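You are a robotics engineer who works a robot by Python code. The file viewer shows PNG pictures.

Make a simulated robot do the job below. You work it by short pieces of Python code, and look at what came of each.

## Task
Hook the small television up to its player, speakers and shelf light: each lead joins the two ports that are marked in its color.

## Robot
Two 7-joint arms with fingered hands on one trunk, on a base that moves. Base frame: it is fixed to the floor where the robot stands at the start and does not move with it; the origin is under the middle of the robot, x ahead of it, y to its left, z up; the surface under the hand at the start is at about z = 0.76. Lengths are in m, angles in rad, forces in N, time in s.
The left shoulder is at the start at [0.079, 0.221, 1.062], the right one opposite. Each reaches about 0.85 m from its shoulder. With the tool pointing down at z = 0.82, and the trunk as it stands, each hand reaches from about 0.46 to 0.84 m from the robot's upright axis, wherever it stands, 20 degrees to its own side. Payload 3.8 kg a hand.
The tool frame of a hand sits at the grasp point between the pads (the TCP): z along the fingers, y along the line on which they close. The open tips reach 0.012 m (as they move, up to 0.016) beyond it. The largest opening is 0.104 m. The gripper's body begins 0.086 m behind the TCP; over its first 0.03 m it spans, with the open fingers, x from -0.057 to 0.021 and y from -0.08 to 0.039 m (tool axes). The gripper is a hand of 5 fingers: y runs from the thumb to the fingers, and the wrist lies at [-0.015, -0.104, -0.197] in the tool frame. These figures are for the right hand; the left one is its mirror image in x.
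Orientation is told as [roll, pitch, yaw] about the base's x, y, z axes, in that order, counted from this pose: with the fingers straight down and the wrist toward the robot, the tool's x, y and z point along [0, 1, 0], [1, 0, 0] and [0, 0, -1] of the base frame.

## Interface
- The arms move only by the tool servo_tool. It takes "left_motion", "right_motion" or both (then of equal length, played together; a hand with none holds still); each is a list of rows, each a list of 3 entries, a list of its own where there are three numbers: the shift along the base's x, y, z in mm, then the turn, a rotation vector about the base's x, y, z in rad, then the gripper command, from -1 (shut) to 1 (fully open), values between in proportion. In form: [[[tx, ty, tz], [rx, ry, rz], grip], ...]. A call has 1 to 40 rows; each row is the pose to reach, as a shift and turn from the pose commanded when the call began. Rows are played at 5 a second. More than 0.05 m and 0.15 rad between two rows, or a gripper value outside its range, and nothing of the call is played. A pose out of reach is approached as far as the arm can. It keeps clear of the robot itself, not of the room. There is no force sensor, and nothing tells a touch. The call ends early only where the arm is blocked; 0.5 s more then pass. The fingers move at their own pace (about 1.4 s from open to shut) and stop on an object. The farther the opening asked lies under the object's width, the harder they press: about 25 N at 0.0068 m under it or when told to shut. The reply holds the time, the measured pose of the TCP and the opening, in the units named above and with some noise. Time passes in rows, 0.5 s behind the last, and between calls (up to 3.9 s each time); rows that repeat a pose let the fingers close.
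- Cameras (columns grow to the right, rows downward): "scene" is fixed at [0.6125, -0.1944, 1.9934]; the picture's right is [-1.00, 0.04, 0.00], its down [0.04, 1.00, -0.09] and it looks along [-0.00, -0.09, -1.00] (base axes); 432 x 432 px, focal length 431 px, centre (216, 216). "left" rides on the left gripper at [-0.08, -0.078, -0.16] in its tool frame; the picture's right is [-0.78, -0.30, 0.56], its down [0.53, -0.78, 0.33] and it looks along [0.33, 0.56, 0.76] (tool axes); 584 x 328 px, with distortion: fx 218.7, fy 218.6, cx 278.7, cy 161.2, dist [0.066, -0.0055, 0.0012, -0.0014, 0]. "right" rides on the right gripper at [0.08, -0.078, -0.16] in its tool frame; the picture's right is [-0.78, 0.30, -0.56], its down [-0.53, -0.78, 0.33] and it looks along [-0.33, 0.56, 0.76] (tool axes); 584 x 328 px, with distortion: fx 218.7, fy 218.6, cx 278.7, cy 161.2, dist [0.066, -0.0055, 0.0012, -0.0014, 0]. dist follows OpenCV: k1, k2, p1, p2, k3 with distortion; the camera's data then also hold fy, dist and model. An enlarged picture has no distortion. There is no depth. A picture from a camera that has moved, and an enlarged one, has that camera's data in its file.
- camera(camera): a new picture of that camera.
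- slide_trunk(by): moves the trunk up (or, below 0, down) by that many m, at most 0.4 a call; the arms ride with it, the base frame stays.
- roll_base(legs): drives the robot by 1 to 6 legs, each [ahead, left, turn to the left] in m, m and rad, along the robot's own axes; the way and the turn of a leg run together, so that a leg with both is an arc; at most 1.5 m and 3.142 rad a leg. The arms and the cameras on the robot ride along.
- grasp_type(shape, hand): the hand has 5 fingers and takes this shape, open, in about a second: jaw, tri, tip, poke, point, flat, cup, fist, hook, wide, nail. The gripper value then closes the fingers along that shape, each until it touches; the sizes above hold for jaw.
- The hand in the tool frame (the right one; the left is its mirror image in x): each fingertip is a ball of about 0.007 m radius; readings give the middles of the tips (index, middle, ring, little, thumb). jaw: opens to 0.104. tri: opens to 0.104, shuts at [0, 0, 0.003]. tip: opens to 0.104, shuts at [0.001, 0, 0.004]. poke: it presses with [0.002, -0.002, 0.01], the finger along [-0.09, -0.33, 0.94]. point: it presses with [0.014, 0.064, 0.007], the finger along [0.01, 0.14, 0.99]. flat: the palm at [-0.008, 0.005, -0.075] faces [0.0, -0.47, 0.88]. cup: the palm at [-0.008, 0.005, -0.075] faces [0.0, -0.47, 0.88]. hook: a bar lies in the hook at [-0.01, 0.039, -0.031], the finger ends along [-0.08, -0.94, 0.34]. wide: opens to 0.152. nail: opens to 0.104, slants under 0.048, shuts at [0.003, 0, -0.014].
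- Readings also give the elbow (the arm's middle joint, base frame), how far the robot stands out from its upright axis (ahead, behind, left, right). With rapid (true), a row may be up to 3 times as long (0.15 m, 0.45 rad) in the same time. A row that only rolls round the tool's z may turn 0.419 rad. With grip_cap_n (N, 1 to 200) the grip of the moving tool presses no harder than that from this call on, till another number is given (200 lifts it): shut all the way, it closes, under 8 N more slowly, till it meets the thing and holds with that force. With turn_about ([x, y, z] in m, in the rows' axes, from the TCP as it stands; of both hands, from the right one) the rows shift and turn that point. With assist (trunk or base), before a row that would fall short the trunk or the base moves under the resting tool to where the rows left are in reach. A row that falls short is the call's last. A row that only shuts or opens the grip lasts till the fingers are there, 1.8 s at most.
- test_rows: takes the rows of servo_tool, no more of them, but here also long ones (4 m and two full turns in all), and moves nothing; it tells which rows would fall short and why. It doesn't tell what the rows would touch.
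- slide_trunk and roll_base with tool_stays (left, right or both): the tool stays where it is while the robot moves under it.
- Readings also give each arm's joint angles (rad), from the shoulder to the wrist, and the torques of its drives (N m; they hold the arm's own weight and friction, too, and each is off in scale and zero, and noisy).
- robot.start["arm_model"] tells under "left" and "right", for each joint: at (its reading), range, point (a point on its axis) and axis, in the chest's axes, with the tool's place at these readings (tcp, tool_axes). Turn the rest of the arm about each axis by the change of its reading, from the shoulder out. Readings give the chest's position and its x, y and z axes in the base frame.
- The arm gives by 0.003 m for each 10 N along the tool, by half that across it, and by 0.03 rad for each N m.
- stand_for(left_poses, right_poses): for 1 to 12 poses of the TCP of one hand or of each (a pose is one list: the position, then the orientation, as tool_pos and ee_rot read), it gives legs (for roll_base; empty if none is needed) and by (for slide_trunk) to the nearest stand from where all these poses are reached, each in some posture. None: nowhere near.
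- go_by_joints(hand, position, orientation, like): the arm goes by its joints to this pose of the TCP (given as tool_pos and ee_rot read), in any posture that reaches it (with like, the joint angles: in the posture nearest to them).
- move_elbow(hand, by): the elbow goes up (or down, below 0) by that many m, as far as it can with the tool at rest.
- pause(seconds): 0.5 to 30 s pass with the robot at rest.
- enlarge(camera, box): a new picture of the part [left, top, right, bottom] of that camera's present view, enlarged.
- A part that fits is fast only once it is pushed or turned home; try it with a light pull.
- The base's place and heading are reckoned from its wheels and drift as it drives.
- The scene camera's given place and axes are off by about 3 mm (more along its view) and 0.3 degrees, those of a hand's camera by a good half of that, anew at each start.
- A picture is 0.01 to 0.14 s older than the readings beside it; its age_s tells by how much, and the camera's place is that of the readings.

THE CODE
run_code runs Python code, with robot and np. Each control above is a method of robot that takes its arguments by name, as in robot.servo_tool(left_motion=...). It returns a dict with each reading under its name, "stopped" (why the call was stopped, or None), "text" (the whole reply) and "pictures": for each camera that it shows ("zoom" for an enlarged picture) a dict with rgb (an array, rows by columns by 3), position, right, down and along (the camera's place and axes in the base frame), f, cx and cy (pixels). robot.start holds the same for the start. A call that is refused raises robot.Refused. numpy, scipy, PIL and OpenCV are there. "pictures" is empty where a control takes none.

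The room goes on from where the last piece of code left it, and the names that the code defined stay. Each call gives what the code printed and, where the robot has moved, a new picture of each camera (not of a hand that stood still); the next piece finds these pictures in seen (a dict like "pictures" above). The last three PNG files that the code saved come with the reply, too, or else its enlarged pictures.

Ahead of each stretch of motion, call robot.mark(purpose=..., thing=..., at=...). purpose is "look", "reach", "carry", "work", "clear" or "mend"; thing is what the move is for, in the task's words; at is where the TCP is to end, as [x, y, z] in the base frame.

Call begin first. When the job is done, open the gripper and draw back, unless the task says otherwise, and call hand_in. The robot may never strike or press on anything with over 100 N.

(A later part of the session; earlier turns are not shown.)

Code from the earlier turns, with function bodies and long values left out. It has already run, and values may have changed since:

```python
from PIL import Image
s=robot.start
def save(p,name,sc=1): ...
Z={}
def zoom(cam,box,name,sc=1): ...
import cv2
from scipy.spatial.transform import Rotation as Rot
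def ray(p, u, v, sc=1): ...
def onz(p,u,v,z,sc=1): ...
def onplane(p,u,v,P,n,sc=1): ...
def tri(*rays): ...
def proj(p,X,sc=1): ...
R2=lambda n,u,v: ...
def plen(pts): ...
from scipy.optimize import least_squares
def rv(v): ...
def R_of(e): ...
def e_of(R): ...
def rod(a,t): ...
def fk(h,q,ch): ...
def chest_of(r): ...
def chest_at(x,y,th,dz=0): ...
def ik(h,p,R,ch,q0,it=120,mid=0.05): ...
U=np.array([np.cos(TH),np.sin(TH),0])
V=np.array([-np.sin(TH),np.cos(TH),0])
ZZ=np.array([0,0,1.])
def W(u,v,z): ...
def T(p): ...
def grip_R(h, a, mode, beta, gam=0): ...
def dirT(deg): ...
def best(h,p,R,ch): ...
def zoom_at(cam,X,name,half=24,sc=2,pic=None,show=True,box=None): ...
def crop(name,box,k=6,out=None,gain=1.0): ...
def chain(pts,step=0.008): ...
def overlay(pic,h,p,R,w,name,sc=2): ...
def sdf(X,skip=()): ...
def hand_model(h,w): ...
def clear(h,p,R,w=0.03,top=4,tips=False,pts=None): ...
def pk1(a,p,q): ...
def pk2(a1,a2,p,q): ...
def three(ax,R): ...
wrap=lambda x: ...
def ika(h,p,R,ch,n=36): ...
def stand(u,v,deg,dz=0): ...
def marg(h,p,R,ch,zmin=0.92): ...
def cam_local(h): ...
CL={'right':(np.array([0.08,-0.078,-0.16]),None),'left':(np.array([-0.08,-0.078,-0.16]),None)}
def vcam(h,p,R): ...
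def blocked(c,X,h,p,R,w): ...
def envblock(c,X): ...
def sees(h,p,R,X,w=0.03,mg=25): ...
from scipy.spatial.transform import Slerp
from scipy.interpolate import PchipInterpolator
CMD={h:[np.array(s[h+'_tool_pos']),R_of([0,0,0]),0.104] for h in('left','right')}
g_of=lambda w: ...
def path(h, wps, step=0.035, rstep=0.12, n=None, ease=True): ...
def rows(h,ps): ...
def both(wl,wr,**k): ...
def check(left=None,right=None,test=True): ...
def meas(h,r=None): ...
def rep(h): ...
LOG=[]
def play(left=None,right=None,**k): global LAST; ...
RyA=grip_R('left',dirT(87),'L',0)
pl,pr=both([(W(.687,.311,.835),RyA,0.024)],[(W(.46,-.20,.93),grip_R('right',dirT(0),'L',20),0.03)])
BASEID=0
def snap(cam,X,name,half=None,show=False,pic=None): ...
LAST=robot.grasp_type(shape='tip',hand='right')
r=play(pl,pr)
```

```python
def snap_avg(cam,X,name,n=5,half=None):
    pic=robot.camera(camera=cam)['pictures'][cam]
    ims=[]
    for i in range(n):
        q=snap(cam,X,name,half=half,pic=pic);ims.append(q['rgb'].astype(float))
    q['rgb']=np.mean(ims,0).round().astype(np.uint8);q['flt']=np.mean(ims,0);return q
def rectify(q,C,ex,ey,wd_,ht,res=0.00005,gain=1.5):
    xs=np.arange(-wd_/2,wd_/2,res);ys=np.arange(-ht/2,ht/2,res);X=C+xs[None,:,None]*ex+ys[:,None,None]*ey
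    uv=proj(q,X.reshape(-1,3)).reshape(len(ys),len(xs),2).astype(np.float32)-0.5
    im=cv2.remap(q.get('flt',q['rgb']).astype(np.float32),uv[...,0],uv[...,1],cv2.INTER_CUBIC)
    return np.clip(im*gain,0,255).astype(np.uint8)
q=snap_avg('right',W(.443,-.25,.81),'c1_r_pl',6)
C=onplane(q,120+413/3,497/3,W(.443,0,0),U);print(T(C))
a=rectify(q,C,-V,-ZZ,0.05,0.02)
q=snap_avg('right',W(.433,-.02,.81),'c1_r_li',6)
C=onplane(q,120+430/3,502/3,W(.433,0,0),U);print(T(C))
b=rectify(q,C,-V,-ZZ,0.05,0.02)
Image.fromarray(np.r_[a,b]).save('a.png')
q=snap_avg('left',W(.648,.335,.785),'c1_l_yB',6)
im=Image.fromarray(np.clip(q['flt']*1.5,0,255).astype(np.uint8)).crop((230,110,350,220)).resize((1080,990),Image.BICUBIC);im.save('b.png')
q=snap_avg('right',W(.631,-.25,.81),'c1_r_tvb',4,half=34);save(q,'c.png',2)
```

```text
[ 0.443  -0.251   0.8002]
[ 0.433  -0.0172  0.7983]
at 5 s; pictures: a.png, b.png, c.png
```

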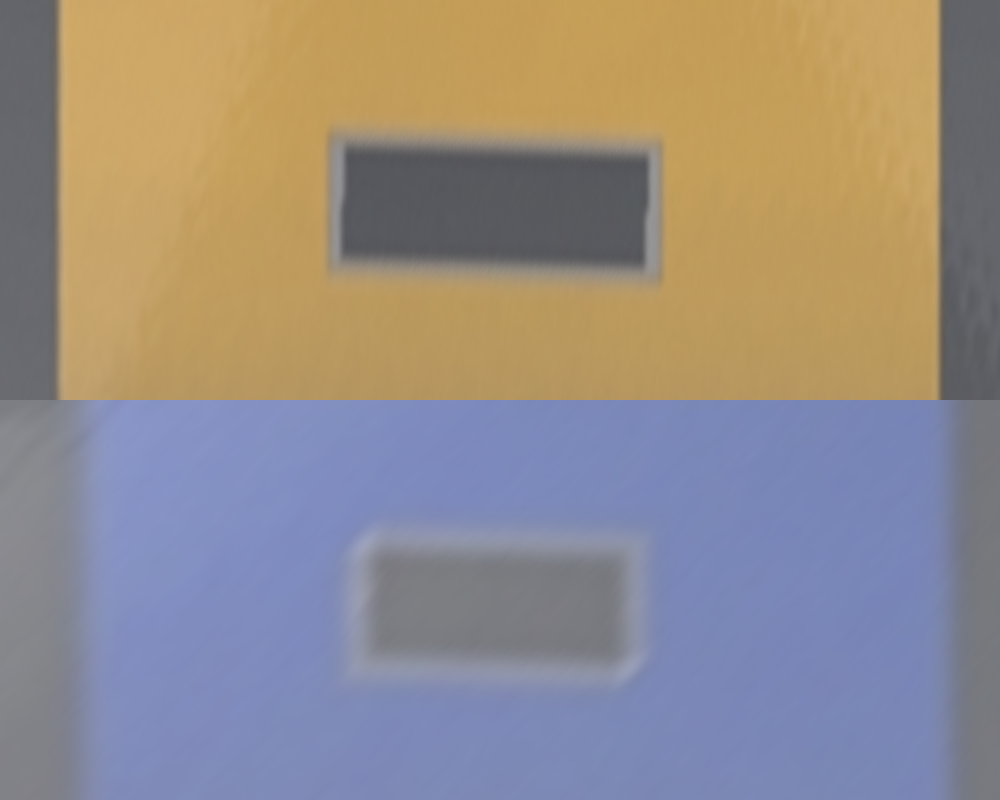

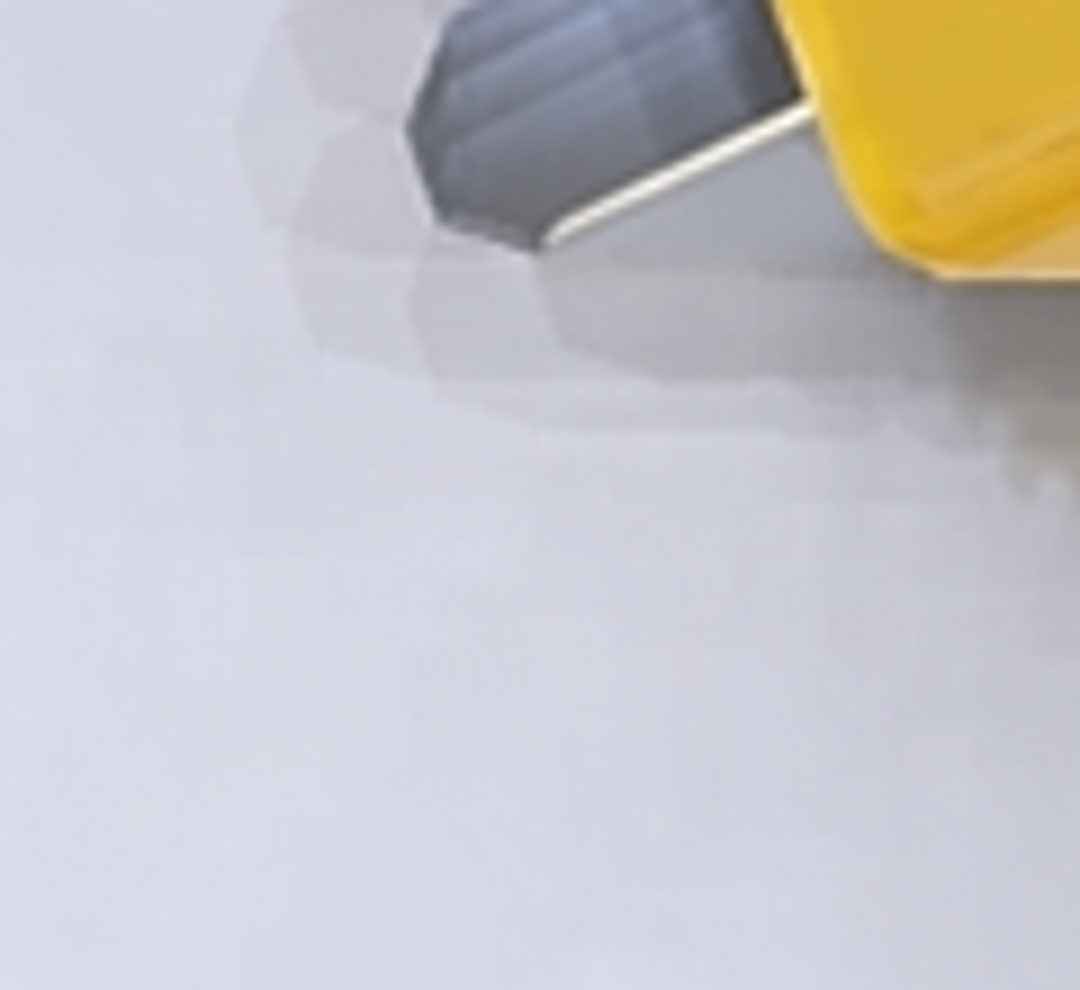

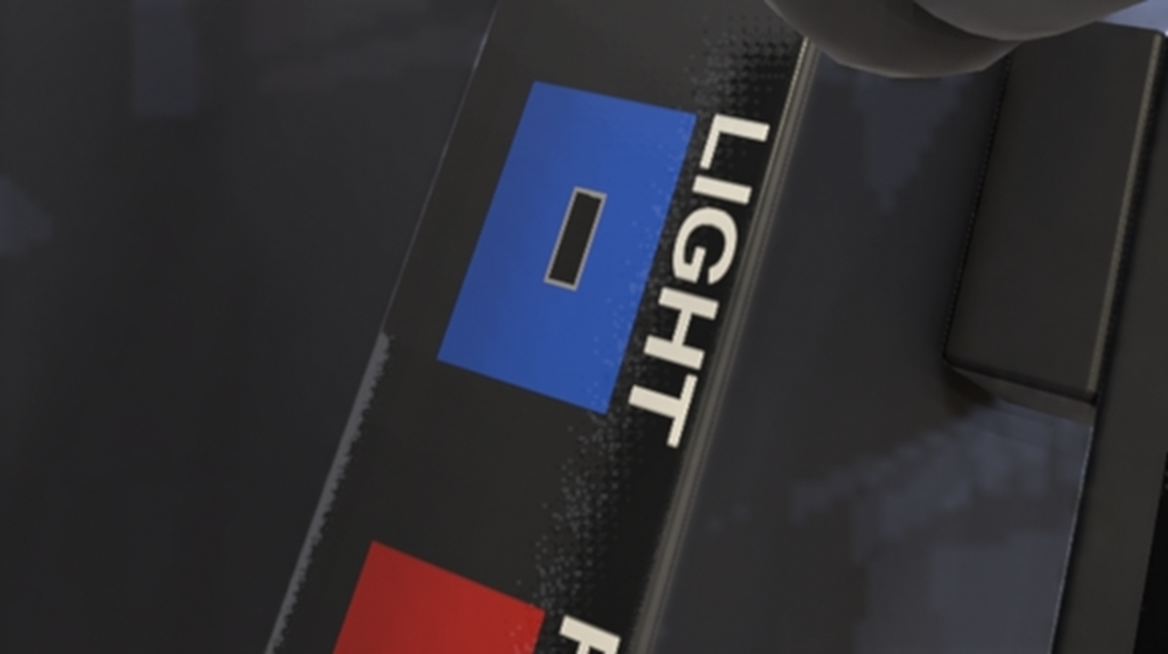

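```python
from scipy.ndimage import map_coordinates,gaussian_filter
def chroma(rgb,col):
    x=rgb.astype(float);R,G,B=x[...,0],x[...,1],x[...,2]
    return {'g':G-(R+B)/2,'y':(R+G)/2-B,'b':B-(R+G)/2,'r':R-(G+B)/2}[col]
LAB={'spkL':dict(col='g',c=W(.796,.298,.809),yaw=0),'tvg':dict(col='g',c=W(.636,-.095,.809),yaw=-1.5),'tvy':dict(col='y',c=W(.634,-.165,.809),yaw=-1.5),'tvb':dict(col='b',c=W(.632,-.235,.809),yaw=-1.5),'tvr':dict(col='r',c=W(.630,-.305,.809),yaw=-1.5),
 'pl':dict(col='y',c=W(.441,-.251,.807),yaw=0),'li':dict(col='b',c=W(.431,-.02,.807),yaw=-1.5),'spkR':dict(col='r',c=W(.702,-.628,.809),yaw=0)}
LW,LH=0.044,0.034
def corners(L,w=None,h=None):
    a=dirT(L['yaw']);l=np.cross(ZZ,a);w=w or LW;h=h or LH
    return np.array([L['c']+l*w/2*i+ZZ*h/2*j for i,j in[(1,1),(-1,1),(-1,-1),(1,-1)]])
def edge_pts(img,a,b,rng,inward,n=30,lim=(0.08,0.92)):
    d=(b-a);L=np.linalg.norm(d);d/=L;nn=np.array([-d[1],d[0]])
    if nn@inward<0:nn=-nn
    ts=np.arange(-rng,rng+.01,0.25);o=[];st=[]
    for f in np.linspace(*lim,n):
        c=a+d*L*f;P=c+ts[:,None]*nn
        if P.min()<1 or P[:,0].max()>img.shape[1]-1 or P[:,1].max()>img.shape[0]-1:continue
        v=map_coordinates(img,[P[:,1]-.5,P[:,0]-.5],order=1);g=np.gradient(v);i=int(g.argmax())
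        if 3<i<len(g)-4:
            lo,hi=max(0,i-8),i+9;ww=np.clip(g[lo:hi]-0.3*g[i],0,None)
            if ww.sum()>0:o.append(c+nn*(ts[lo:hi]@ww/ww.sum()));st.append(g[i]*4)
    return np.array(o),np.array(st)
def fitline(P,tol=0.5):
    best=None;rs=np.random.RandomState(0)
    for k in range(80):
        i,j=rs.choice(len(P),2,replace=False);d=P[j]-P[i]
        if np.linalg.norm(d)<1e-6:continue
        n=np.array([-d[1],d[0]])/np.linalg.norm(d);m=np.abs((P-P[i])@n)<tol
        if best is None or m.sum()>best.sum():best=m
    return P[best]
def find_label(name,lab,shift=None,search=45,edges=(0,1,2,3),use=None):
    q=Z[name];L=LAB[lab];rgb=q.get('flt',q['rgb']);img=gaussian_filter(chroma(rgb,L['col']),0.8)
    uv=proj(use or q,corners(L))
    if shift is None:
        m=np.zeros(img.shape,np.float32);cv2.fillConvPoly(m,np.round(uv*16).astype(np.int32),1,shift=4)
        k=m*2-cv2.dilate(m,np.ones((9,9)))
        from scipy.signal import fftconvolve
        cc=fftconvolve(img,k[::-1,::-1],'full');H,Wd=img.shape
        cc=cc[H-1-search:H+search,Wd-1-search:Wd+search];j,i=np.unravel_index(cc.argmax(),cc.shape);shift=np.array([i-search,j-search])
    uv=uv+shift;out={}
    for e in edges:
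        a,b=uv[e],uv[(e+1)%4];mid=uv.mean(0)-(a+b)/2
        P,st=edge_pts(img,a,b,min(10,max(3,0.1*np.linalg.norm(uv[0]-uv[2]))),mid)
        if len(P)<6:continue
        P=P[st>0.4*np.percentile(st,80)]
        if len(P)<6:continue
        P=fitline(P)
        if len(P)>=7:out[e]=P
    OBS[(name,lab)]=out;return {e:len(P) for e,P in out.items()}
OBS={}
def showobs(names,out='a.png',sc=1):
    ims=[]
    for n in names:
        im=np.clip(Z[n]['rgb']*1.3,0,255).astype(np.uint8).copy()
        for (nn,lab),o in OBS.items():
            if nn==n:
                for e,P in o.items():
                    for u,v in P:cv2.circle(im,(int(u),int(v)),1,(255,0,255),-1)
        cv2.putText(im,n,(5,15),0,0.5,(255,255,255));c=np.zeros((432 if any(Z[k]['rgb'].shape[0]>330 for k in names) else 328,584,3),np.uint8);c[:im.shape[0],:im.shape[1]]=im;ims.append(c)
    if len(ims)%2:ims.append(ims[0]*0)
    Image.fromarray(np.concatenate([np.concatenate(ims[i:i+2],1) for i in range(0,len(ims),2)],0)).save(out)
snap('left',W(.796,.298,.809),'c1_l_spk',half=34);snap('right',W(.796,.298,.809),'c1_r_spk');snap('right',W(.636,-.095,.809),'c1_r_tvg');snap('right',W(.63,-.305,.809),'c1_r_tvr')
for n,l in [('c0_l_spk','spkL'),('c0_s_spk','spkL'),('c1_l_spk','spkL'),('c0_l_tvg','tvg'),('c0_r_tv1','tvg'),('c0_r_tv1','tvy'),('c0_r_tv2','tvb'),('c0_r_tv2','tvr'),('c1_r_tvg','tvg'),('c1_r_tvb','tvb'),('c1_r_pl','pl'),('c1_r_li','li'),('c1_r_tvr','tvr')]:
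    print(n,l,find_label(n,l))
showobs(['c0_l_spk','c1_l_spk','c0_l_tvg','c0_r_tv1','c0_r_tv2','c1_r_tvg'],'a.png');showobs(['c1_r_tvb','c1_r_pl','c1_r_li','c1_r_tvr','c0_s_spk','c1_r_spk'],'b.png')
```

```text
Traceback (most recent call last):
  File "code20", line 65, in <module>
    print(n,l,find_label(n,l))
              ~~~~~~~~~~^^^^^
  File "code20", line 36, in find_label
    m=np.zeros(img.shape,np.float32);cv2.fillConvPoly(m,np.round(uv*16).astype(np.int32),1,shift=4)
                                     ^^^^^^^^^^^^^^^^
AttributeError: module 'cv2' has no attribute 'fillConvPoly'
at 5 s; pictures: 095_zoom.png, 097_zoom.png, 099_zoom.png
```

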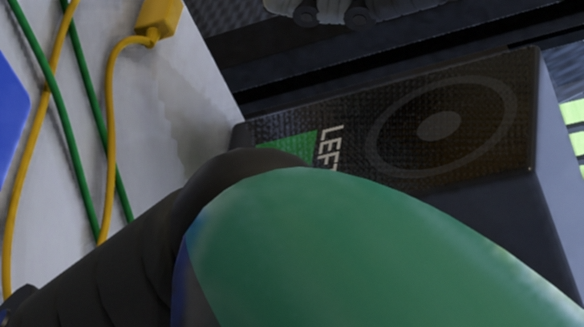

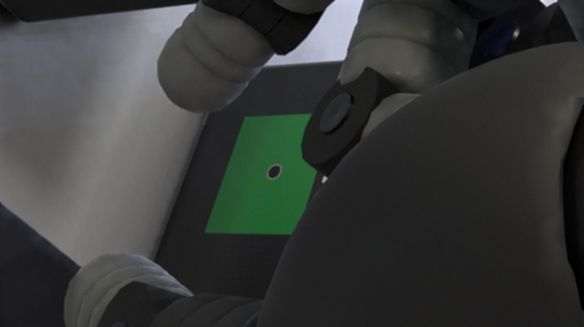

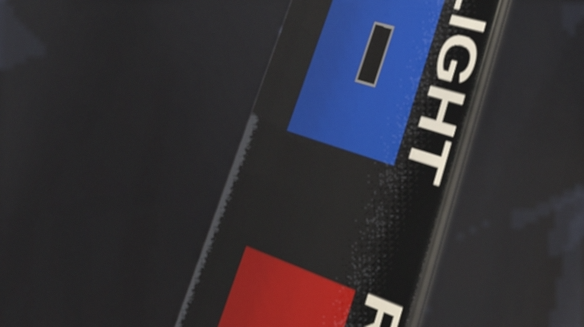

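```python
cv2.fillConvPoly=cv2.fillConvexPoly
for n,l,e in [('c0_l_spk','spkL',0),('c0_s_spk','spkL',0),('c1_l_spk','spkL',0),('c0_l_tvg','tvg',0),('c0_r_tv1','tvg',0),('c0_r_tv1','tvy',0),('c0_r_tv2','tvb',0),('c0_r_tv2','tvr',0),('c1_r_tvg','tvg',(1,2,3)),('c1_r_tvb','tvb',0),('c1_r_pl','pl',0),('c1_r_li','li',0)]:
    print(n,l,find_label(n,l,edges=e or (0,1,2,3)))
showobs(['c0_l_spk','c1_l_spk','c0_l_tvg','c0_r_tv1','c0_r_tv2','c1_r_tvg'],'a.png');showobs(['c1_r_tvb','c1_r_pl','c1_r_li','c0_s_spk'],'b.png')
```

```text
c0_l_spk spkL {0: 30, 1: 30, 2: 30, 3: 30}
c0_s_spk spkL {0: 30, 1: 29, 2: 30, 3: 30}
c1_l_spk spkL {0: 30, 1: 30, 2: 30, 3: 30}
c0_l_tvg tvg {0: 30, 1: 24, 2: 30, 3: 30}
c0_r_tv1 tvg {0: 30, 1: 30, 2: 30, 3: 30}
c0_r_tv1 tvy {0: 30, 1: 30, 2: 30, 3: 30}
c0_r_tv2 tvb {0: 30, 1: 30, 2: 30, 3: 30}
c0_r_tv2 tvr {0: 30, 1: 30, 2: 30, 3: 30}
c1_r_tvg tvg {1: 30, 2: 30, 3: 25}
c1_r_tvb tvb {0: 30, 1: 30, 2: 30, 3: 30}
c1_r_pl pl {0: 30, 1: 30, 2: 30, 3: 30}
c1_r_li li {0: 30, 1: 30, 2: 30, 3: 30}
at 5 s; pictures: a.png, b.png
```

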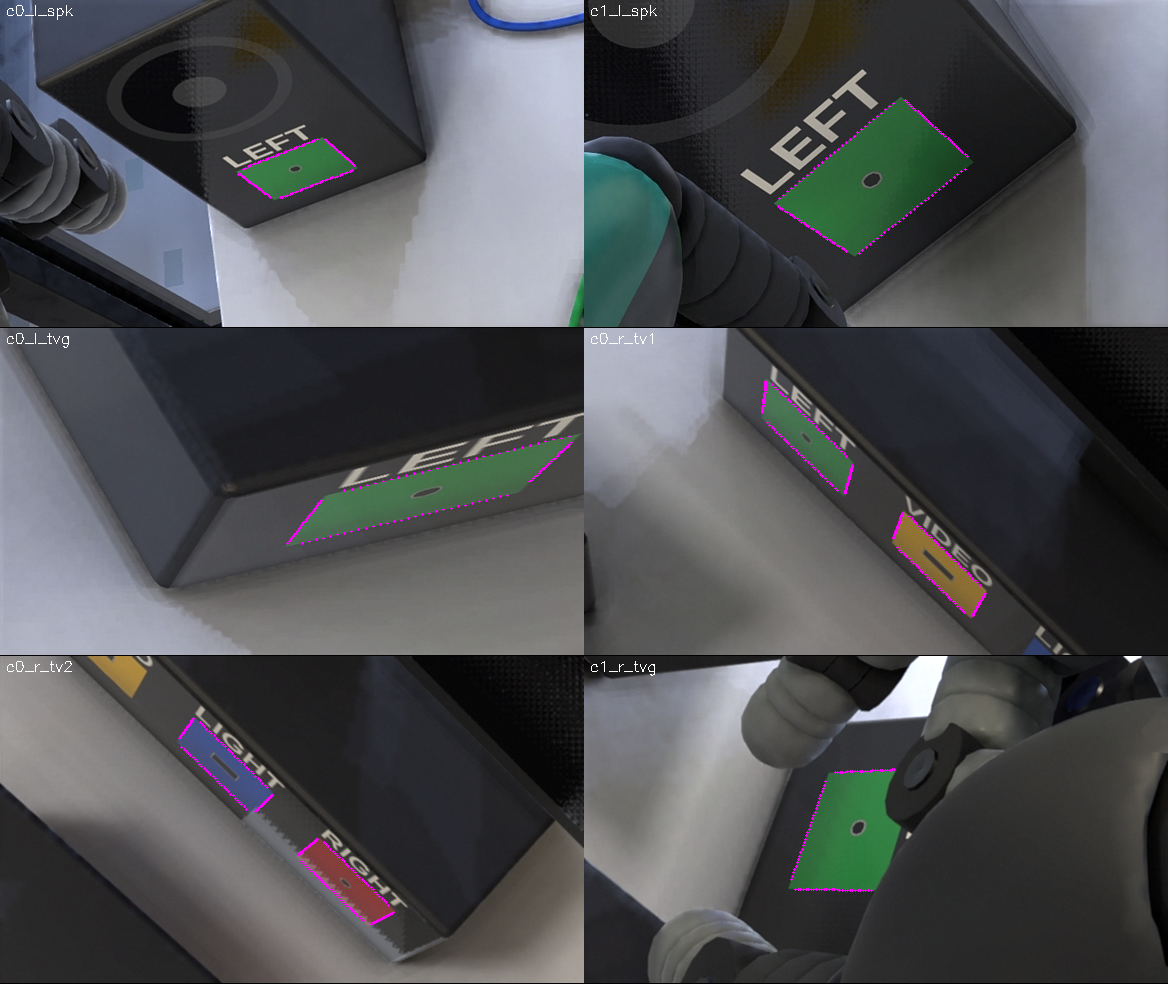

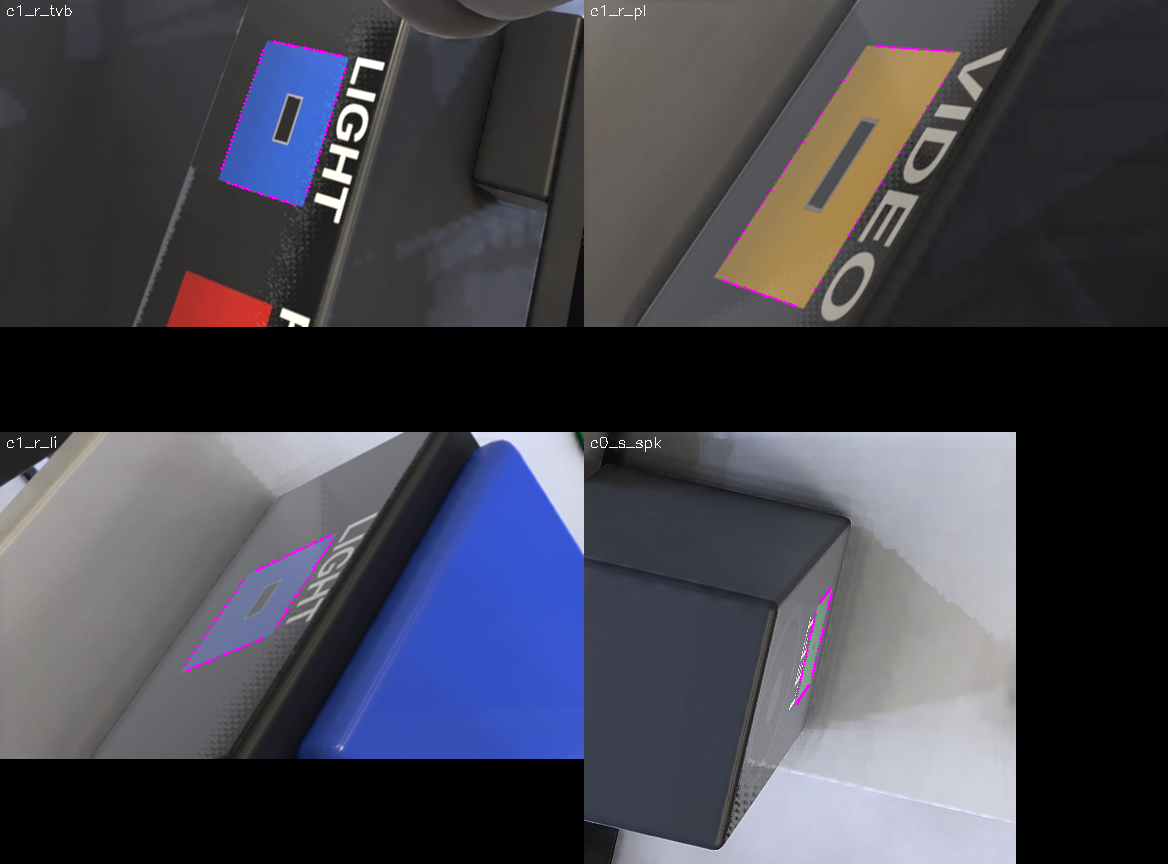

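```python
DEV={'tv':['tvg','tvy','tvb','tvr'],'spkL':['spkL'],'pl':['pl'],'li':['li'],'spkR':['spkR']}
DEV0={'tv':(.633,-.2,-1.5),'spkL':(.796,.298,0),'pl':(.441,-.251,0),'li':(.431,-.02,-1.5),'spkR':(.702,-.628,0)}
PTS={}  # (pic,point name)->(u,v)
PT0={}
DEPOCH={}  # (pic,dev)->epoch suffix if a device has moved
def poseid(q): return (q['cam'],tuple(np.round(q['position'],3)),q['base'])
NOM={h:(np.array([0.08 if h=='right' else -0.08,-0.078,-0.16]),CL[h][1]) for h in CL}
def corr(q,P,model='A'):
    o={k:q[k] for k in('f','cx','cy','fy','dist') if k in q};c=q['cam']
    M=np.array([q['right'],q['down'],q['along']]).T;uu,_,vv=np.linalg.svd(M);M=uu@vv;pos=np.array(q['position'],float)
    if model=='B' and c!='scene':
        p,R=q['tools'][c];pos=p+R@NOM[c][0];M=R@NOM[c][1]
    m=P.get(('m',c),np.zeros(6));pos=pos+M@m[:3];M=M@rv(m[3:])
    if c!='scene':
        e=P.get(('e',poseid(q)),np.zeros(6));pos=pos+e[:3];M=rv(e[3:])@M
        b=P.get(('b',q['base']),np.zeros(3));Rz=rod([0,0,1],b[2]);c0=np.array([0.55,-0.15,0]);pos=Rz@(pos-c0)+c0+[b[0],b[1],0];M=Rz@M
    o.update(position=pos,right=M[:,0],down=M[:,1],along=M[:,2]);return o
def devkey(lab,pic=None):
    d=[k for k in DEV if lab in DEV[k]][0];return d,DEPOCH.get((pic,d),0) if pic else CUR.get(d,0)
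CUR={}
def labpose(lab,P,pic=None):
    d,ep=devkey(lab,pic);x=P.get(('d',d,ep),P.get(('d',d,0),np.zeros(3)));u,v,y=DEV0[d];g=P[('g',)];yaw=y+np.degrees(x[2]);a=dirT(yaw)
    c=W(u+x[0],v+x[1],0.809+g[0]+P.get(('z',d),[0])[0])
    if d=='tv':c=c+np.cross(ZZ,a)*(0.07+g[3])*(1.5-DEV[d].index(lab))
    return dict(c=c,yaw=yaw,col=LAB[lab]['col'])
PAR={}
def BA(model='A',se=(0.0007,0.0015),verbose=True,pics=None,hold=()):
    global PAR
    sg={('g',):np.array([.01,.004,.004,.004])}
    obs={k:o for k,o in OBS.items() if pics is None or k[0] in pics};pts={k:o for k,o in PTS.items() if pics is None or k[0] in pics}
    for (n,lab) in list(obs)+list(pts):
        q=Z[n];c=q['cam'];sg[('m',c)]=np.r_[[.003]*3,[.005]*3] if c=='scene' else np.r_[[.0018]*3,[.003]*3]
        if c!='scene':
            sg[('e',poseid(q))]=np.r_[[se[0]]*3,[se[1]]*3]
            if q['base']:sg[('b',q['base'])]=np.array([.02,.02,.03])
        if (n,lab) in obs: d,ep=devkey(lab,n);sg[('d',d,ep)]=np.array([.03,.03,.1]);sg[('z',d)]=np.array([.002])
        else: sg[('p',lab)]=np.array([.05]*3)
    keys=list(sg);idx=np.cumsum([0]+[len(sg[k]) for k in keys]);S=np.concatenate([sg[k] for k in keys])
    un=lambda x:{k:(x*S)[idx[i]:idx[i+1]] for i,k in enumerate(keys)}
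    def ends(P):
        m=P.mean(0);d=np.linalg.svd(P-m)[2][0];t=(P-m)@d;return np.array([m+d*t.min(),m+d*t.max()])
    E={k:{e:ends(P) for e,P in o.items()} for k,o in obs.items()}
    def res(x,det=False):
        P=un(x);o=[];g=P[('g',)];D={};C={}
        for (n,lab),oo in E.items():
            if n not in C:C[n]=corr(Z[n],P,model)
            uv=proj(C[n],corners(labpose(lab,P,n),0.044+g[1],0.034+g[2]));rr=[]
            for e,Q in oo.items():
                d=uv[(e+1)%4]-uv[e];rr+=list((Q-uv[e])@np.array([-d[1],d[0]])/np.linalg.norm(d))
            D[(n,lab)]=rr;o+=[a/0.4 for a in rr]
        for (n,k),uv in pts.items():
            if n not in C:C[n]=corr(Z[n],P,model)
            rr=proj(C[n],PT0[k]+P[('p',k)])[0]-uv;D[(n,k)]=rr;o+=list(rr/0.8)
        return D if det else np.r_[o,x]
    x0=np.concatenate([PAR.get(k,sg[k]*0) for k in keys])/S
    from scipy.sparse import lil_matrix
    rowsk=[]
    for (n,lab),oo in E.items():
        d,ep=devkey(lab,n);rowsk+=[[('g',),('m',Z[n]['cam']),('e',poseid(Z[n])),('b',Z[n]['base']),('d',d,ep),('z',d)]]*(2*len(oo))
    for (n,k) in pts: rowsk+=[[('m',Z[n]['cam']),('e',poseid(Z[n])),('b',Z[n]['base']),('p',k)]]*2
    sp=np.zeros((len(rowsk)+len(S),len(S)),int);ki={k:i for i,k in enumerate(keys)}
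    for i,ks in enumerate(rowsk):
        for k in ks:
            if k in ki:sp[i,idx[ki[k]]:idx[ki[k]+1]]=1
    sp[len(rowsk):]=np.eye(len(S),dtype=int)
    from scipy.optimize._numdiff import approx_derivative,group_columns
    from scipy.sparse import csr_matrix
    spm=csr_matrix(sp);gr=group_columns(spm)
    jac=lambda x:approx_derivative(res,x,method='2-point',abs_step=1e-5,sparsity=(spm,gr)).toarray()
    o=least_squares(res,x0,jac=jac,loss='soft_l1',f_scale=2.5,max_nfev=25);P=un(o.x);PAR.update(P)
    cov=np.linalg.inv(o.jac.T@o.jac);sd=un(np.sqrt(np.diag(cov)));BA.sd=sd;BA.det=res(o.x,True)
    print('model',model,'cost',round(o.cost,1),'n',len(rowsk))
    if verbose:
        for k in keys:
            if k[0] in 'gmb' or (k[0]=='e' and verbose>1):print(k,np.round(P[k]*1000,2),'+-',np.round(sd[k]*1000,1))
        for lab in LAB:
            if ('d',)+devkey(lab) in P: L=labpose(lab,P);print(lab,T(L['c']),round(L['yaw'],2))
        print({k:round(float(np.sqrt(np.mean(np.square(v)))),2) for k,v in BA.det.items() if np.sqrt(np.mean(np.square(v)))>0.5})
    for lab in LAB:
        if ('d',)+devkey(lab) in P: LAB[lab]=labpose(lab,P)
    return P
for m in 'BA':
    PAR={};BA(m,se=(0.0002,0.0004),verbose=2)
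```

```text
model B cost 17.6 n 94
('g',) [-10.06   0.03   2.26  -0.15] +- [1.7 0.1 0.1 0.1]
('m', 'left') [ 0.97 -0.41 -1.79  2.26 -1.48  1.21] +- [1.1 1.  1.5 1.4 1.3 1.7]
('e', ('left', (np.float64(0.511), np.float64(-0.036), np.float64(1.284)), 0)) [ 0.03  0.03  0.05  0.08 -0.12 -0.01] +- [0.2 0.2 0.2 0.4 0.4 0.4]
('m', 'scene') [-1.01 -0.55  0.09  1.39 -2.62  1.78] +- [2.5 2.7 2.9 2.3 2.2 3.5]
('e', ('left', (np.float64(0.645), np.float64(0.078), np.float64(0.996)), 0)) [-0.06 -0.03 -0.04 -0.03  0.09 -0.02] +- [0.2 0.2 0.2 0.4 0.4 0.4]
('m', 'right') [ 0.76 -0.63  1.88 -0.21  0.62 -2.72] +- [1.  0.7 1.2 1.8 1.2 1.6]
('e', ('right', (np.float64(0.356), np.float64(-0.361), np.float64(1.379)), 0)) [ 0.01 -0.01  0.    0.   -0.03 -0.04] +- [0.2 0.2 0.2 0.4 0.4 0.4]
('e', ('right', (np.float64(0.249), np.float64(-0.35), np.float64(1.055)), 0)) [ 0.01  0.01 -0.01 -0.07 -0.02  0.05] +- [0.2 0.2 0.2 0.4 0.4 0.4]
spkL [0.8008 0.3018 0.7984] -0.58
tvg [ 0.639  -0.0972  0.7985] -1.45
tvy [ 0.6373 -0.167   0.7985] -1.45
tvb [ 0.6355 -0.2368  0.7985] -1.45
tvr [ 0.6338 -0.3066  0.7985] -1.45
pl [ 0.4448 -0.2507  0.7992] -0.8
li [ 0.4341 -0.0204  0.7993] -0.62
{}
model A cost 14.9 n 94
('g',) [-12.09   0.19   2.44   0.07] +- [1.8 0.1 0.1 0.1]
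('m', 'left') [ 0.55  0.24 -2.89 -0.44 -2.2   4.31] +- [1.1 1.  1.6 1.4 1.4 1.8]
('e', ('left', (np.float64(0.511), np.float64(-0.036), np.float64(1.284)), 0)) [-0.    0.17  0.12  0.31 -0.11  0.09] +- [0.2 0.2 0.2 0.4 0.4 0.4]
('m', 'scene') [-1.46 -0.52  0.34 -0.22 -1.96  3.07] +- [2.5 2.7 2.9 2.3 2.2 3.5]
('e', ('left', (np.float64(0.645), np.float64(0.078), np.float64(0.996)), 0)) [-0.07 -0.17 -0.1  -0.19  0.19 -0.12] +- [0.2 0.2 0.2 0.4 0.4 0.4]
('m', 'right') [-0.79  0.56  2.32  0.79 -0.3  -1.32] +- [1.1 0.7 1.3 1.8 1.1 1.6]
('e', ('right', (np.float64(0.356), np.float64(-0.361), np.float64(1.379)), 0)) [ 0.02  0.03  0.03  0.04 -0.06  0.09] +- [0.2 0.2 0.2 0.4 0.4 0.4]
('e', ('right', (np.float64(0.249), np.float64(-0.35), np.float64(1.055)), 0)) [ 0.05 -0.03 -0.05 -0.04 -0.04 -0.07] +- [0.2 0.2 0.2 0.4 0.4 0.4]
spkL [0.8008 0.3037 0.7977] -0.69
tvg [ 0.6389 -0.096   0.7965] -1.47
tvy [ 0.6371 -0.166   0.7965] -1.47
tvb [ 0.6353 -0.2361  0.7965] -1.47
tvr [ 0.6336 -0.3062  0.7965] -1.47
pl [ 0.4444 -0.2503  0.7964] -0.68
li [ 0.4333 -0.0192  0.7966] -0.53
{}
at 5 s; pictures: none, as the robot has not moved
```

```python
from scipy.spatial import ConvexHull
PLUG={'y':dict(L=0.028,w=0.020,t=0.011,sl=0.009,sw=0.014,st=0.0045,round=False),'b':dict(L=0.028,w=0.016,t=0.010,sl=0.009,sw=0.012,st=0.0045,round=False),
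      'g':dict(L=0.028,w=0.012,t=0.012,sl=0.012,sw=0.0035,st=0.0035,round=True),'r':dict(L=0.028,w=0.012,t=0.012,sl=0.012,sw=0.0035,st=0.0035,round=True)}
# plug frame: origin at middle of the body's front face, x along the plug, y across its width, z across its thickness
_d=np.array([[np.cos(a)*np.cos(b),np.sin(a)*np.cos(b),np.sin(b)] for a in np.linspace(0,np.pi/2,4) for b in np.linspace(0,np.pi/2,4)])
def body_pts(D):
    if D['round']:
        a=np.linspace(0,2*np.pi,32,endpoint=False);return np.array([[x,(D['w']/2-dr)*np.cos(t),(D['w']/2-dr)*np.sin(t)] for x,dr in[(0,.0004),(-.0004,0),(-D['L']+.0004,0),(-D['L'],.0004)] for t in a])
    r=0.0015;h=np.array([D['L'],D['w'],D['t']])/2-r
    return np.concatenate([(h+r*_d)*[i,j,k] for i in(1,-1) for j in(1,-1) for k in(1,-1)])-[D['L']/2,0,0]
def shell_pts(D):
    if D['round']:
        a=np.linspace(0,2*np.pi,24,endpoint=False);return np.array([[x,r*np.cos(t),r*np.sin(t)] for x,r in[(0,D['sw']/2),(D['sl']-0.003,D['sw']/2),(D['sl'],0.0007)] for t in a])
    c=0.0013;return np.array([[x,j*(D['sw']/2-d),k*(D['st']/2-d)] for x,d in[(0,0),(D['sl']-0.002,0),(D['sl'],c)] for j in(1,-1) for k in(1,-1)])
def relief_pts(D):
    a=np.linspace(0,2*np.pi,12,endpoint=False);return np.array([[x,r*np.cos(t),r*np.sin(t)] for x,r in[(-D['L'],0.0045),(-D['L']-0.014,0.004)] for t in a])
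def hull(uv): return uv[ConvexHull(uv).vertices]
def inpoly(H,P): # signed distance (neg inside) to convex polygon, max over edges
    d=np.roll(H,-1,0)-H;n=np.stack([d[:,1],-d[:,0]],1);n/=np.linalg.norm(n,axis=1)[:,None]+1e-12
    return (P@n.T-(H*n).sum(1)).max(1)
def cam_of(n): return corr(Z[n],PAR)
def sil_obs(n,col,p,R,D,rng,cam=None,excl=None):
    q=Z[n];c=cam or cam_of(n);img=gaussian_filter(chroma(q.get('flt',q['rgb']),col),0.7)
    H=hull(proj(c,body_pts(D)@R.T+p));Hr=hull(proj(c,relief_pts(D)@R.T+p));Hs=hull(proj(c,shell_pts(D)@R.T+p))
    per=np.linalg.norm(np.roll(H,-1,0)-H,axis=1);S=np.r_[0,np.cumsum(per)];o=[];st=[];ts=np.arange(-rng,rng+.01,.25)
    front=(c['position']-p)@R[:,0]>0
    for t in np.linspace(0,S[-1],90,endpoint=False):
        i=np.searchsorted(S,t,'right')-1;a,b=H[i],H[(i+1)%len(H)];d=(b-a)/per[i];x=a+d*(t-S[i]);nn=np.array([-d[1],d[0]])
        if inpoly(Hr,x[None])[0]<2 or (front and inpoly(Hs,x[None])[0]<2):continue
        if excl is not None and excl(x):continue
        Pp=x+ts[:,None]*nn
        if Pp.min()<1 or Pp[:,0].max()>img.shape[1]-1 or Pp[:,1].max()>img.shape[0]-1:continue
        g=np.gradient(map_coordinates(img,[Pp[:,1]-.5,Pp[:,0]-.5],order=1));k=int(g.argmax())
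        if 2<k<len(g)-3:
            lo,hi=max(0,k-8),k+9;ww=np.clip(g[lo:hi]-0.3*g[k],0,None)
            if ww.sum()>0:o.append(x+nn*(ts[lo:hi]@ww/ww.sum()));st.append(g[k])
    if not o:return np.zeros((0,2))
    o=np.array(o);st=np.array(st);return o[st>0.3*np.percentile(st,80)]
def fit_plug(names,col,p,R,dims=False,prior=(0.005,0.15),rngs=(14,8,4,3),shift=0.0,excl=None,camf=None):
    D=dict(PLUG[col]);p0=p.copy();R0_=R.copy();x=np.zeros(9+2*len(names));cams={n:(camf or cam_of)(n) for n in names}
    sp=np.broadcast_to(prior[0],3);sr=np.broadcast_to(prior[1],3)
    def un(x):
        DD=dict(D)
        if dims:
            DD['L']+=x[6]*.003;DD['w']+=x[7]*.003;DD['t']+=x[8]*.003
            if DD['round']:DD['t']=DD['w']
        cs={}
        for i,n in enumerate(names):
            c=dict(cams[n]);k=shift*c['f']/np.linalg.norm(p0-c['position']);c['cx']=c['cx']+k*x[9+2*i];c['cy']=c['cy']+k*x[10+2*i];cs[n]=c
        return p0+R0_@(x[:3]*sp),R0_@rv(x[3:6]*sr),DD,cs
    for rg in rngs:
        p,R,DD,cs=un(x);O={n:sil_obs(n,col,p,R,DD,rg,cs[n],(excl or {}).get(n)) for n in names}
        def res(x):
            p,R,DD,cs=un(x);X=body_pts(DD)@R.T+p
            return np.concatenate([inpoly(hull(proj(cs[n],X)),O[n])/1.5 for n in names if len(O[n])]+[x*0.7])
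        x=least_squares(res,x,loss='cauchy',f_scale=max(0.6,rg/5),diff_step=None,max_nfev=30,x_scale=1).x
    p,R,DD,cs=un(x);X=body_pts(DD)@R.T+p
    fit_plug.O=O;fit_plug.cs=cs
    print('fit',{n:(len(O[n]),round(float(np.median(np.abs(inpoly(hull(proj(cs[n],X)),O[n])))),2)) for n in names if len(O[n])},'shifts',np.round(x[9:]*shift*1000,2))
    return p,R,DD
def show_plug(names,col,p,R,D=None,out='a.png',cs=None,size=520,half=0.035,gain=1.4,O=None,extra=None,ctr=None):
    D=D or PLUG[col];ims=[]
    for n in names:
        c=(cs or {}).get(n) or cam_of(n);cc=p-R[:,0]*0.008 if ctr is None else ctr;u,v=proj(c,cc)[0];hp=half*c['f']/((cc-c['position'])@c['along']);k=size/(2*hp)
        M=np.array([[k,0,-k*(u-hp)+0.5*k-0.5],[0,k,-k*(v-hp)+0.5*k-0.5]]);im=cv2.warpAffine(np.clip(Z[n].get('flt',Z[n]['rgb'])*gain,0,255).astype(np.uint8),M,(size,size),flags=cv2.INTER_CUBIC)
        f=lambda uv:np.round(((uv-[u-hp,v-hp])*k-0.5)*8).astype(np.int32)
        for pts,cl in((body_pts(D),(255,0,255)),(shell_pts(D),(0,255,255))):cv2.polylines(im,[f(hull(proj(c,pts@R.T+p)))],True,cl,1,cv2.LINE_AA,3)
        for X,cl,closed in extra or []:cv2.polylines(im,[f(proj(c,X))],closed,cl,1,cv2.LINE_AA,3)
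        if O:
            for x in O[n]:cv2.circle(im,tuple(f(x)),8,(255,255,255),-1,cv2.LINE_AA,3)
        cv2.putText(im,n,(5,15),0,0.5,(255,255,255));ims.append(im)
    if len(ims)==4:im=np.concatenate([np.concatenate(ims[:2],1),np.concatenate(ims[2:],1)],0)
    else:im=np.concatenate(ims,1)
    Image.fromarray(im).save(out)
def plugR(deg,edge=False):
    a=dirT(deg);l=np.cross(ZZ,a);return np.array([a,ZZ,-l]).T if edge else np.array([a,l,ZZ]).T
for n in('s_yel','s_green','s_blue'):Z[n]['cam']='scene';Z[n]['base']=0
x,e=tri(ray(cam_of('s_yel'),462/2,537/2),ray(cam_of('c1_l_ye'),130+750/3,610/3));print(T(x),e)
nm=['s_yel','c0_l_ye','c1_l_ye']
pB,RB,DB=fit_plug(nm,'y',x+dirT(87)*0.028-ZZ*0.01,plugR(87,True),dims=True,shift=0.001);print(T(pB),T(RB[:,0]),DB)
show_plug(nm,'y',pB,RB,DB,cs=fit_plug.cs,O=fit_plug.O,size=420)
pA,RA,DA=fit_plug(nm,'y',pB+U*0.0395-V*0.002,RB,dims=True,shift=0.001);print(T(pA),T(RA[:,0]),DA)
show_plug(nm,'y',pA,RA,DA,cs=fit_plug.cs,O=fit_plug.O,size=420,out='b.png')
```

```text
[0.6525 0.3033 0.7788] [0.2, 0.2]
fit {'s_yel': (78, 0.11), 'c0_l_ye': (77, 0.07), 'c1_l_ye': (79, 0.11)} shifts [-0.15  0.17  0.12 -0.32  0.16  0.06]
[0.6542 0.3307 0.7698] [ 0.0595  0.9981 -0.0178] {'L': np.float64(0.027752183751975103), 'w': np.float64(0.018846643822152117), 't': np.float64(0.011725996234930874), 'sl': 0.009, 'sw': 0.014, 'st': 0.0045, 'round': False}
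fit {'s_yel': (78, 0.07), 'c0_l_ye': (77, 0.09), 'c1_l_ye': (71, 0.1)} shifts [-0.29  0.18  0.16 -0.11  0.21  0.15]
[0.694  0.3283 0.7703] [ 0.0583  0.9983 -0.0053] {'L': np.float64(0.02747385433887443), 'w': np.float64(0.019308401688246928), 't': np.float64(0.011676617522457728), 'sl': 0.009, 'sw': 0.014, 'st': 0.0045, 'round': False}
at 5 s; pictures: a.png, b.png
```

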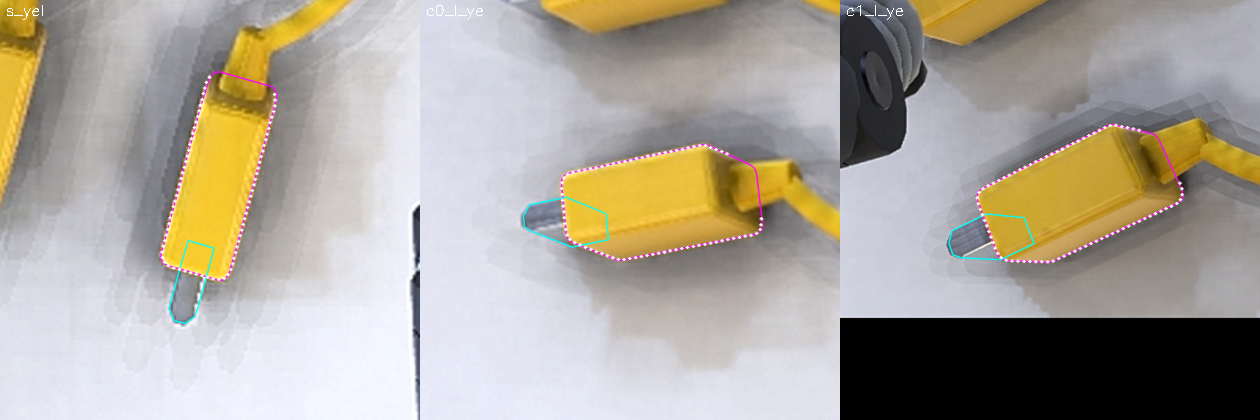

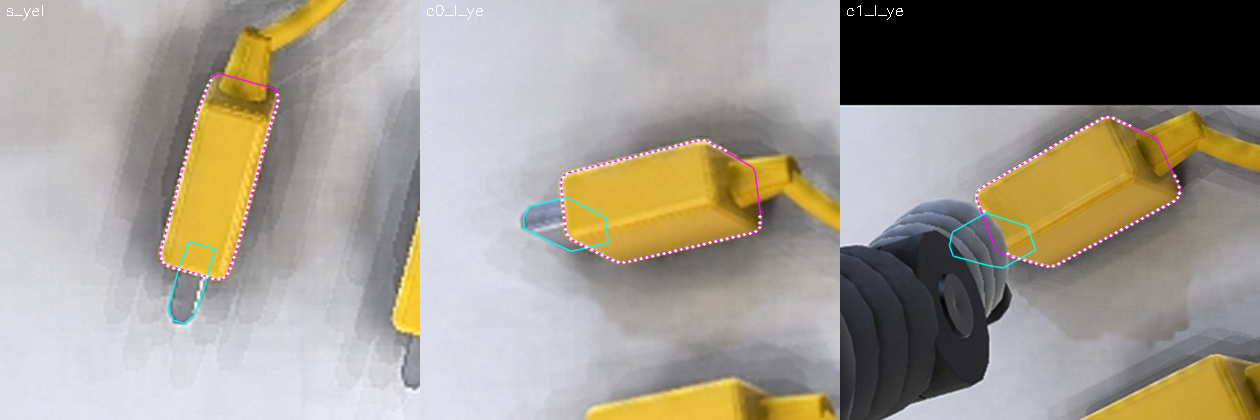

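```python
PLUG['y'].update(L=0.0276,w=0.019,t=0.0117);zt=0.7605
for n in Z:
    if 'cam' not in Z[n]:Z[n]['cam']={'s':'scene','l':'left','r':'right'}[n[0]];Z[n]['base']=0
C2=lambda n,u,v:ray(cam_of(n),u/2,v/2)
def tt(*a):x,e=tri(*a);return np.round(T(x),4),e
def oz(n,u,v,z):return np.round(T(onz(cam_of(n),u/2,v/2,z)),4)
print('TV base',tt(C2('s_tv2',598,501),C2('r_tv',291,58),ray(cam_of('c0_l_tvg'),226,165)),tt(C2('s_tv1',683,150),C2('r_tv',838,588)),oz('s_tv2',232,415,.832),oz('s_tv1',322,69,.832))
print('light',[oz('s_b2',*p,.832) for p in[(673,248),(299,169),(580,724),(200,640)]],tt(C2('s_b2',671,250),C2('r_b2',322,480)),'lens',tt(C2('s_b2',640,268),C2('r_b2',325,362)))
print('player',[oz('s_b1',*p,.832) for p in[(643,674),(736,218),(368,140),(270,597)]],tt(C2('s_b1',642,672),C2('r_boxes',331,441)))
print('Lspk',tt(C2('s_ls',587,337),C2('l_spk',587,316)),tt(C2('s_ls',98,594),C2('l_spk',346,186)))
print('Rspk',oz('s_rs',118,462,zt),oz('s_rs',424,528,zt),[oz('s_rs',*uv,0.9205) for uv in [(91,232),(434,320),(510,52)]])
for z in(1.09,1.11):print('screen top',z,[oz('s_tv2',*uv,z) for uv in [(185,699),(297,724)]],[oz('s_rs',*uv,z) for uv in [(328,510),(426,529)]])
print('screen bottom',tt(C2('s_tv2',368,683),ray(corr(dict(s['pictures']['left'],cam='left',base=0),PAR),897/2,247/2),ray(corr(dict(s['pictures']['right'],cam='right',base=0),PAR),246/2,150/2)),tt(C2('s_rs',406,0+560),ray(cam_of('c0_r_red'),185,156)),oz('c0_r_red',370,312,0.862))
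snap('left',W(.76,.135,.767),'c1_l_gr',half=40)
nm=['s_green','c0_l_gr','c1_l_gr','c0_r_gr']
pgA,RgA,D=fit_plug(nm,'g',onz(cam_of('s_green'),94,171,zt+.006),plugR(-28),dims=True,shift=0.001);print(T(pgA),T(RgA[:,0]),D)
pgB,RgB,D=fit_plug(nm,'g',onz(cam_of('s_green'),147,103.5,zt+.006),plugR(-28),dims=True,shift=0.001);print(T(pgB),T(RgB[:,0]),D)
show_plug(nm,'g',pgB,RgB,D,cs=fit_plug.cs,O=fit_plug.O,size=420)
snap('left',W(.815,-.02,.767),'c1_l_bl',half=27)
nm=['s_blue','c1_l_bl']
pbB,RbB,D=fit_plug(nm,'b',onz(cam_of('s_blue'),260,152,zt+.008),plugR(-99,True),dims=True,shift=0.001);print(T(pbB),T(RbB[:,0]),D)
show_plug(nm,'b',pbB,RbB,D,cs=fit_plug.cs,O=fit_plug.O,size=520,out='b.png')
```

```text
TV base (array([ 0.6409, -0.0527,  0.8336]), [0.7, 0.7, 0.2]) (array([ 0.6321, -0.3475,  0.84  ]), [0.0, 0.0]) [ 0.7574 -0.0556  0.832 ] [ 0.7498 -0.3521  0.832 ]
light [array([ 0.433 , -0.0935,  0.832 ]), array([ 0.5516, -0.094 ,  0.832 ]), array([0.4337, 0.0556, 0.832 ]), array([0.5532, 0.0544, 0.832 ])] (array([ 0.4344, -0.0927,  0.8358]), [0.2, 0.2]) lens (array([ 0.4465, -0.0843,  0.8577]), [0.1, 0.1])
player [array([ 0.4444, -0.1757,  0.832 ]), array([ 0.4426, -0.3238,  0.832 ]), array([ 0.5613, -0.3248,  0.832 ]), array([ 0.5633, -0.1758,  0.832 ])] (array([ 0.446 , -0.1767,  0.8333]), [1.1, 1.1])
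Lspk (array([0.8022, 0.2546, 0.9279]), [0.4, 0.4]) (array([0.9203, 0.3512, 0.9259]), [0.2, 0.2])
Rspk [ 0.8237 -0.5871  0.7605] [ 0.7053 -0.5851  0.7605] [array([ 0.8253, -0.5909,  0.9205]), array([ 0.7082, -0.5841,  0.9205]), array([ 0.7019, -0.68  ,  0.9205])]
screen top 1.09 [array([0.7287, 0.0179, 1.09  ]), array([0.701 , 0.0182, 1.09  ])] [array([ 0.7157, -0.4381,  1.09  ]), array([ 0.6881, -0.4382,  1.09  ])]
screen top 1.11 [array([0.7268, 0.0167, 1.11  ]), array([0.6998, 0.017 , 1.11  ])] [array([ 0.7141, -0.4292,  1.11  ]), array([ 0.6871, -0.4293,  1.11  ])]
screen bottom (array([0.6976, 0.0139, 0.8707]), [1.5, 0.4, 1.2]) (array([ 0.6885, -0.4561,  0.9086]), [48.4, 48.4]) [ 0.6901 -0.4218  0.862 ]
fit {'s_green': (77, 0.2), 'c0_l_gr': (77, 0.07), 'c1_l_gr': (76, 0.17), 'c0_r_gr': (72, 0.1)} shifts [-0.57  0.08 -0.24 -0.12 -0.61  0.68  0.26  0.37]
[0.7802 0.1487 0.7672] [ 0.8926 -0.4509  0.0018] {'L': np.float64(0.02766612583900984), 'w': np.float64(0.011947770973142792), 't': np.float64(0.011947770973142792), 'sl': 0.012, 'sw': 0.0035, 'st': 0.0035, 'round': True}
fit {'s_green': (77, 0.11), 'c0_l_gr': (77, 0.11), 'c1_l_gr': (76, 0.16), 'c0_r_gr': (73, 0.1)} shifts [-0.85  0.37 -0.79  0.11 -1.98  2.12  0.5   0.64]
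[0.7619 0.1126 0.7682] [ 0.8925 -0.4511  0.0037] {'L': np.float64(0.027595977739217816), 'w': np.float64(0.011869982717275308), 't': np.float64(0.011869982717275308), 'sl': 0.012, 'sw': 0.0035, 'st': 0.0035, 'round': True}
fit {'s_blue': (67, 0.1)} shifts [-0.03 -0.    0.    0.  ]
[ 0.7976 -0.0285  0.7686] [-0.1982 -0.9798 -0.0281] {'L': np.float64(0.027409823800773423), 'w': np.float64(0.01591592432943487), 't': np.float64(0.010280703224412454), 'sl': 0.009, 'sw': 0.012, 'st': 0.0045, 'round': False}
at 5 s; pictures: a.png, b.png
```

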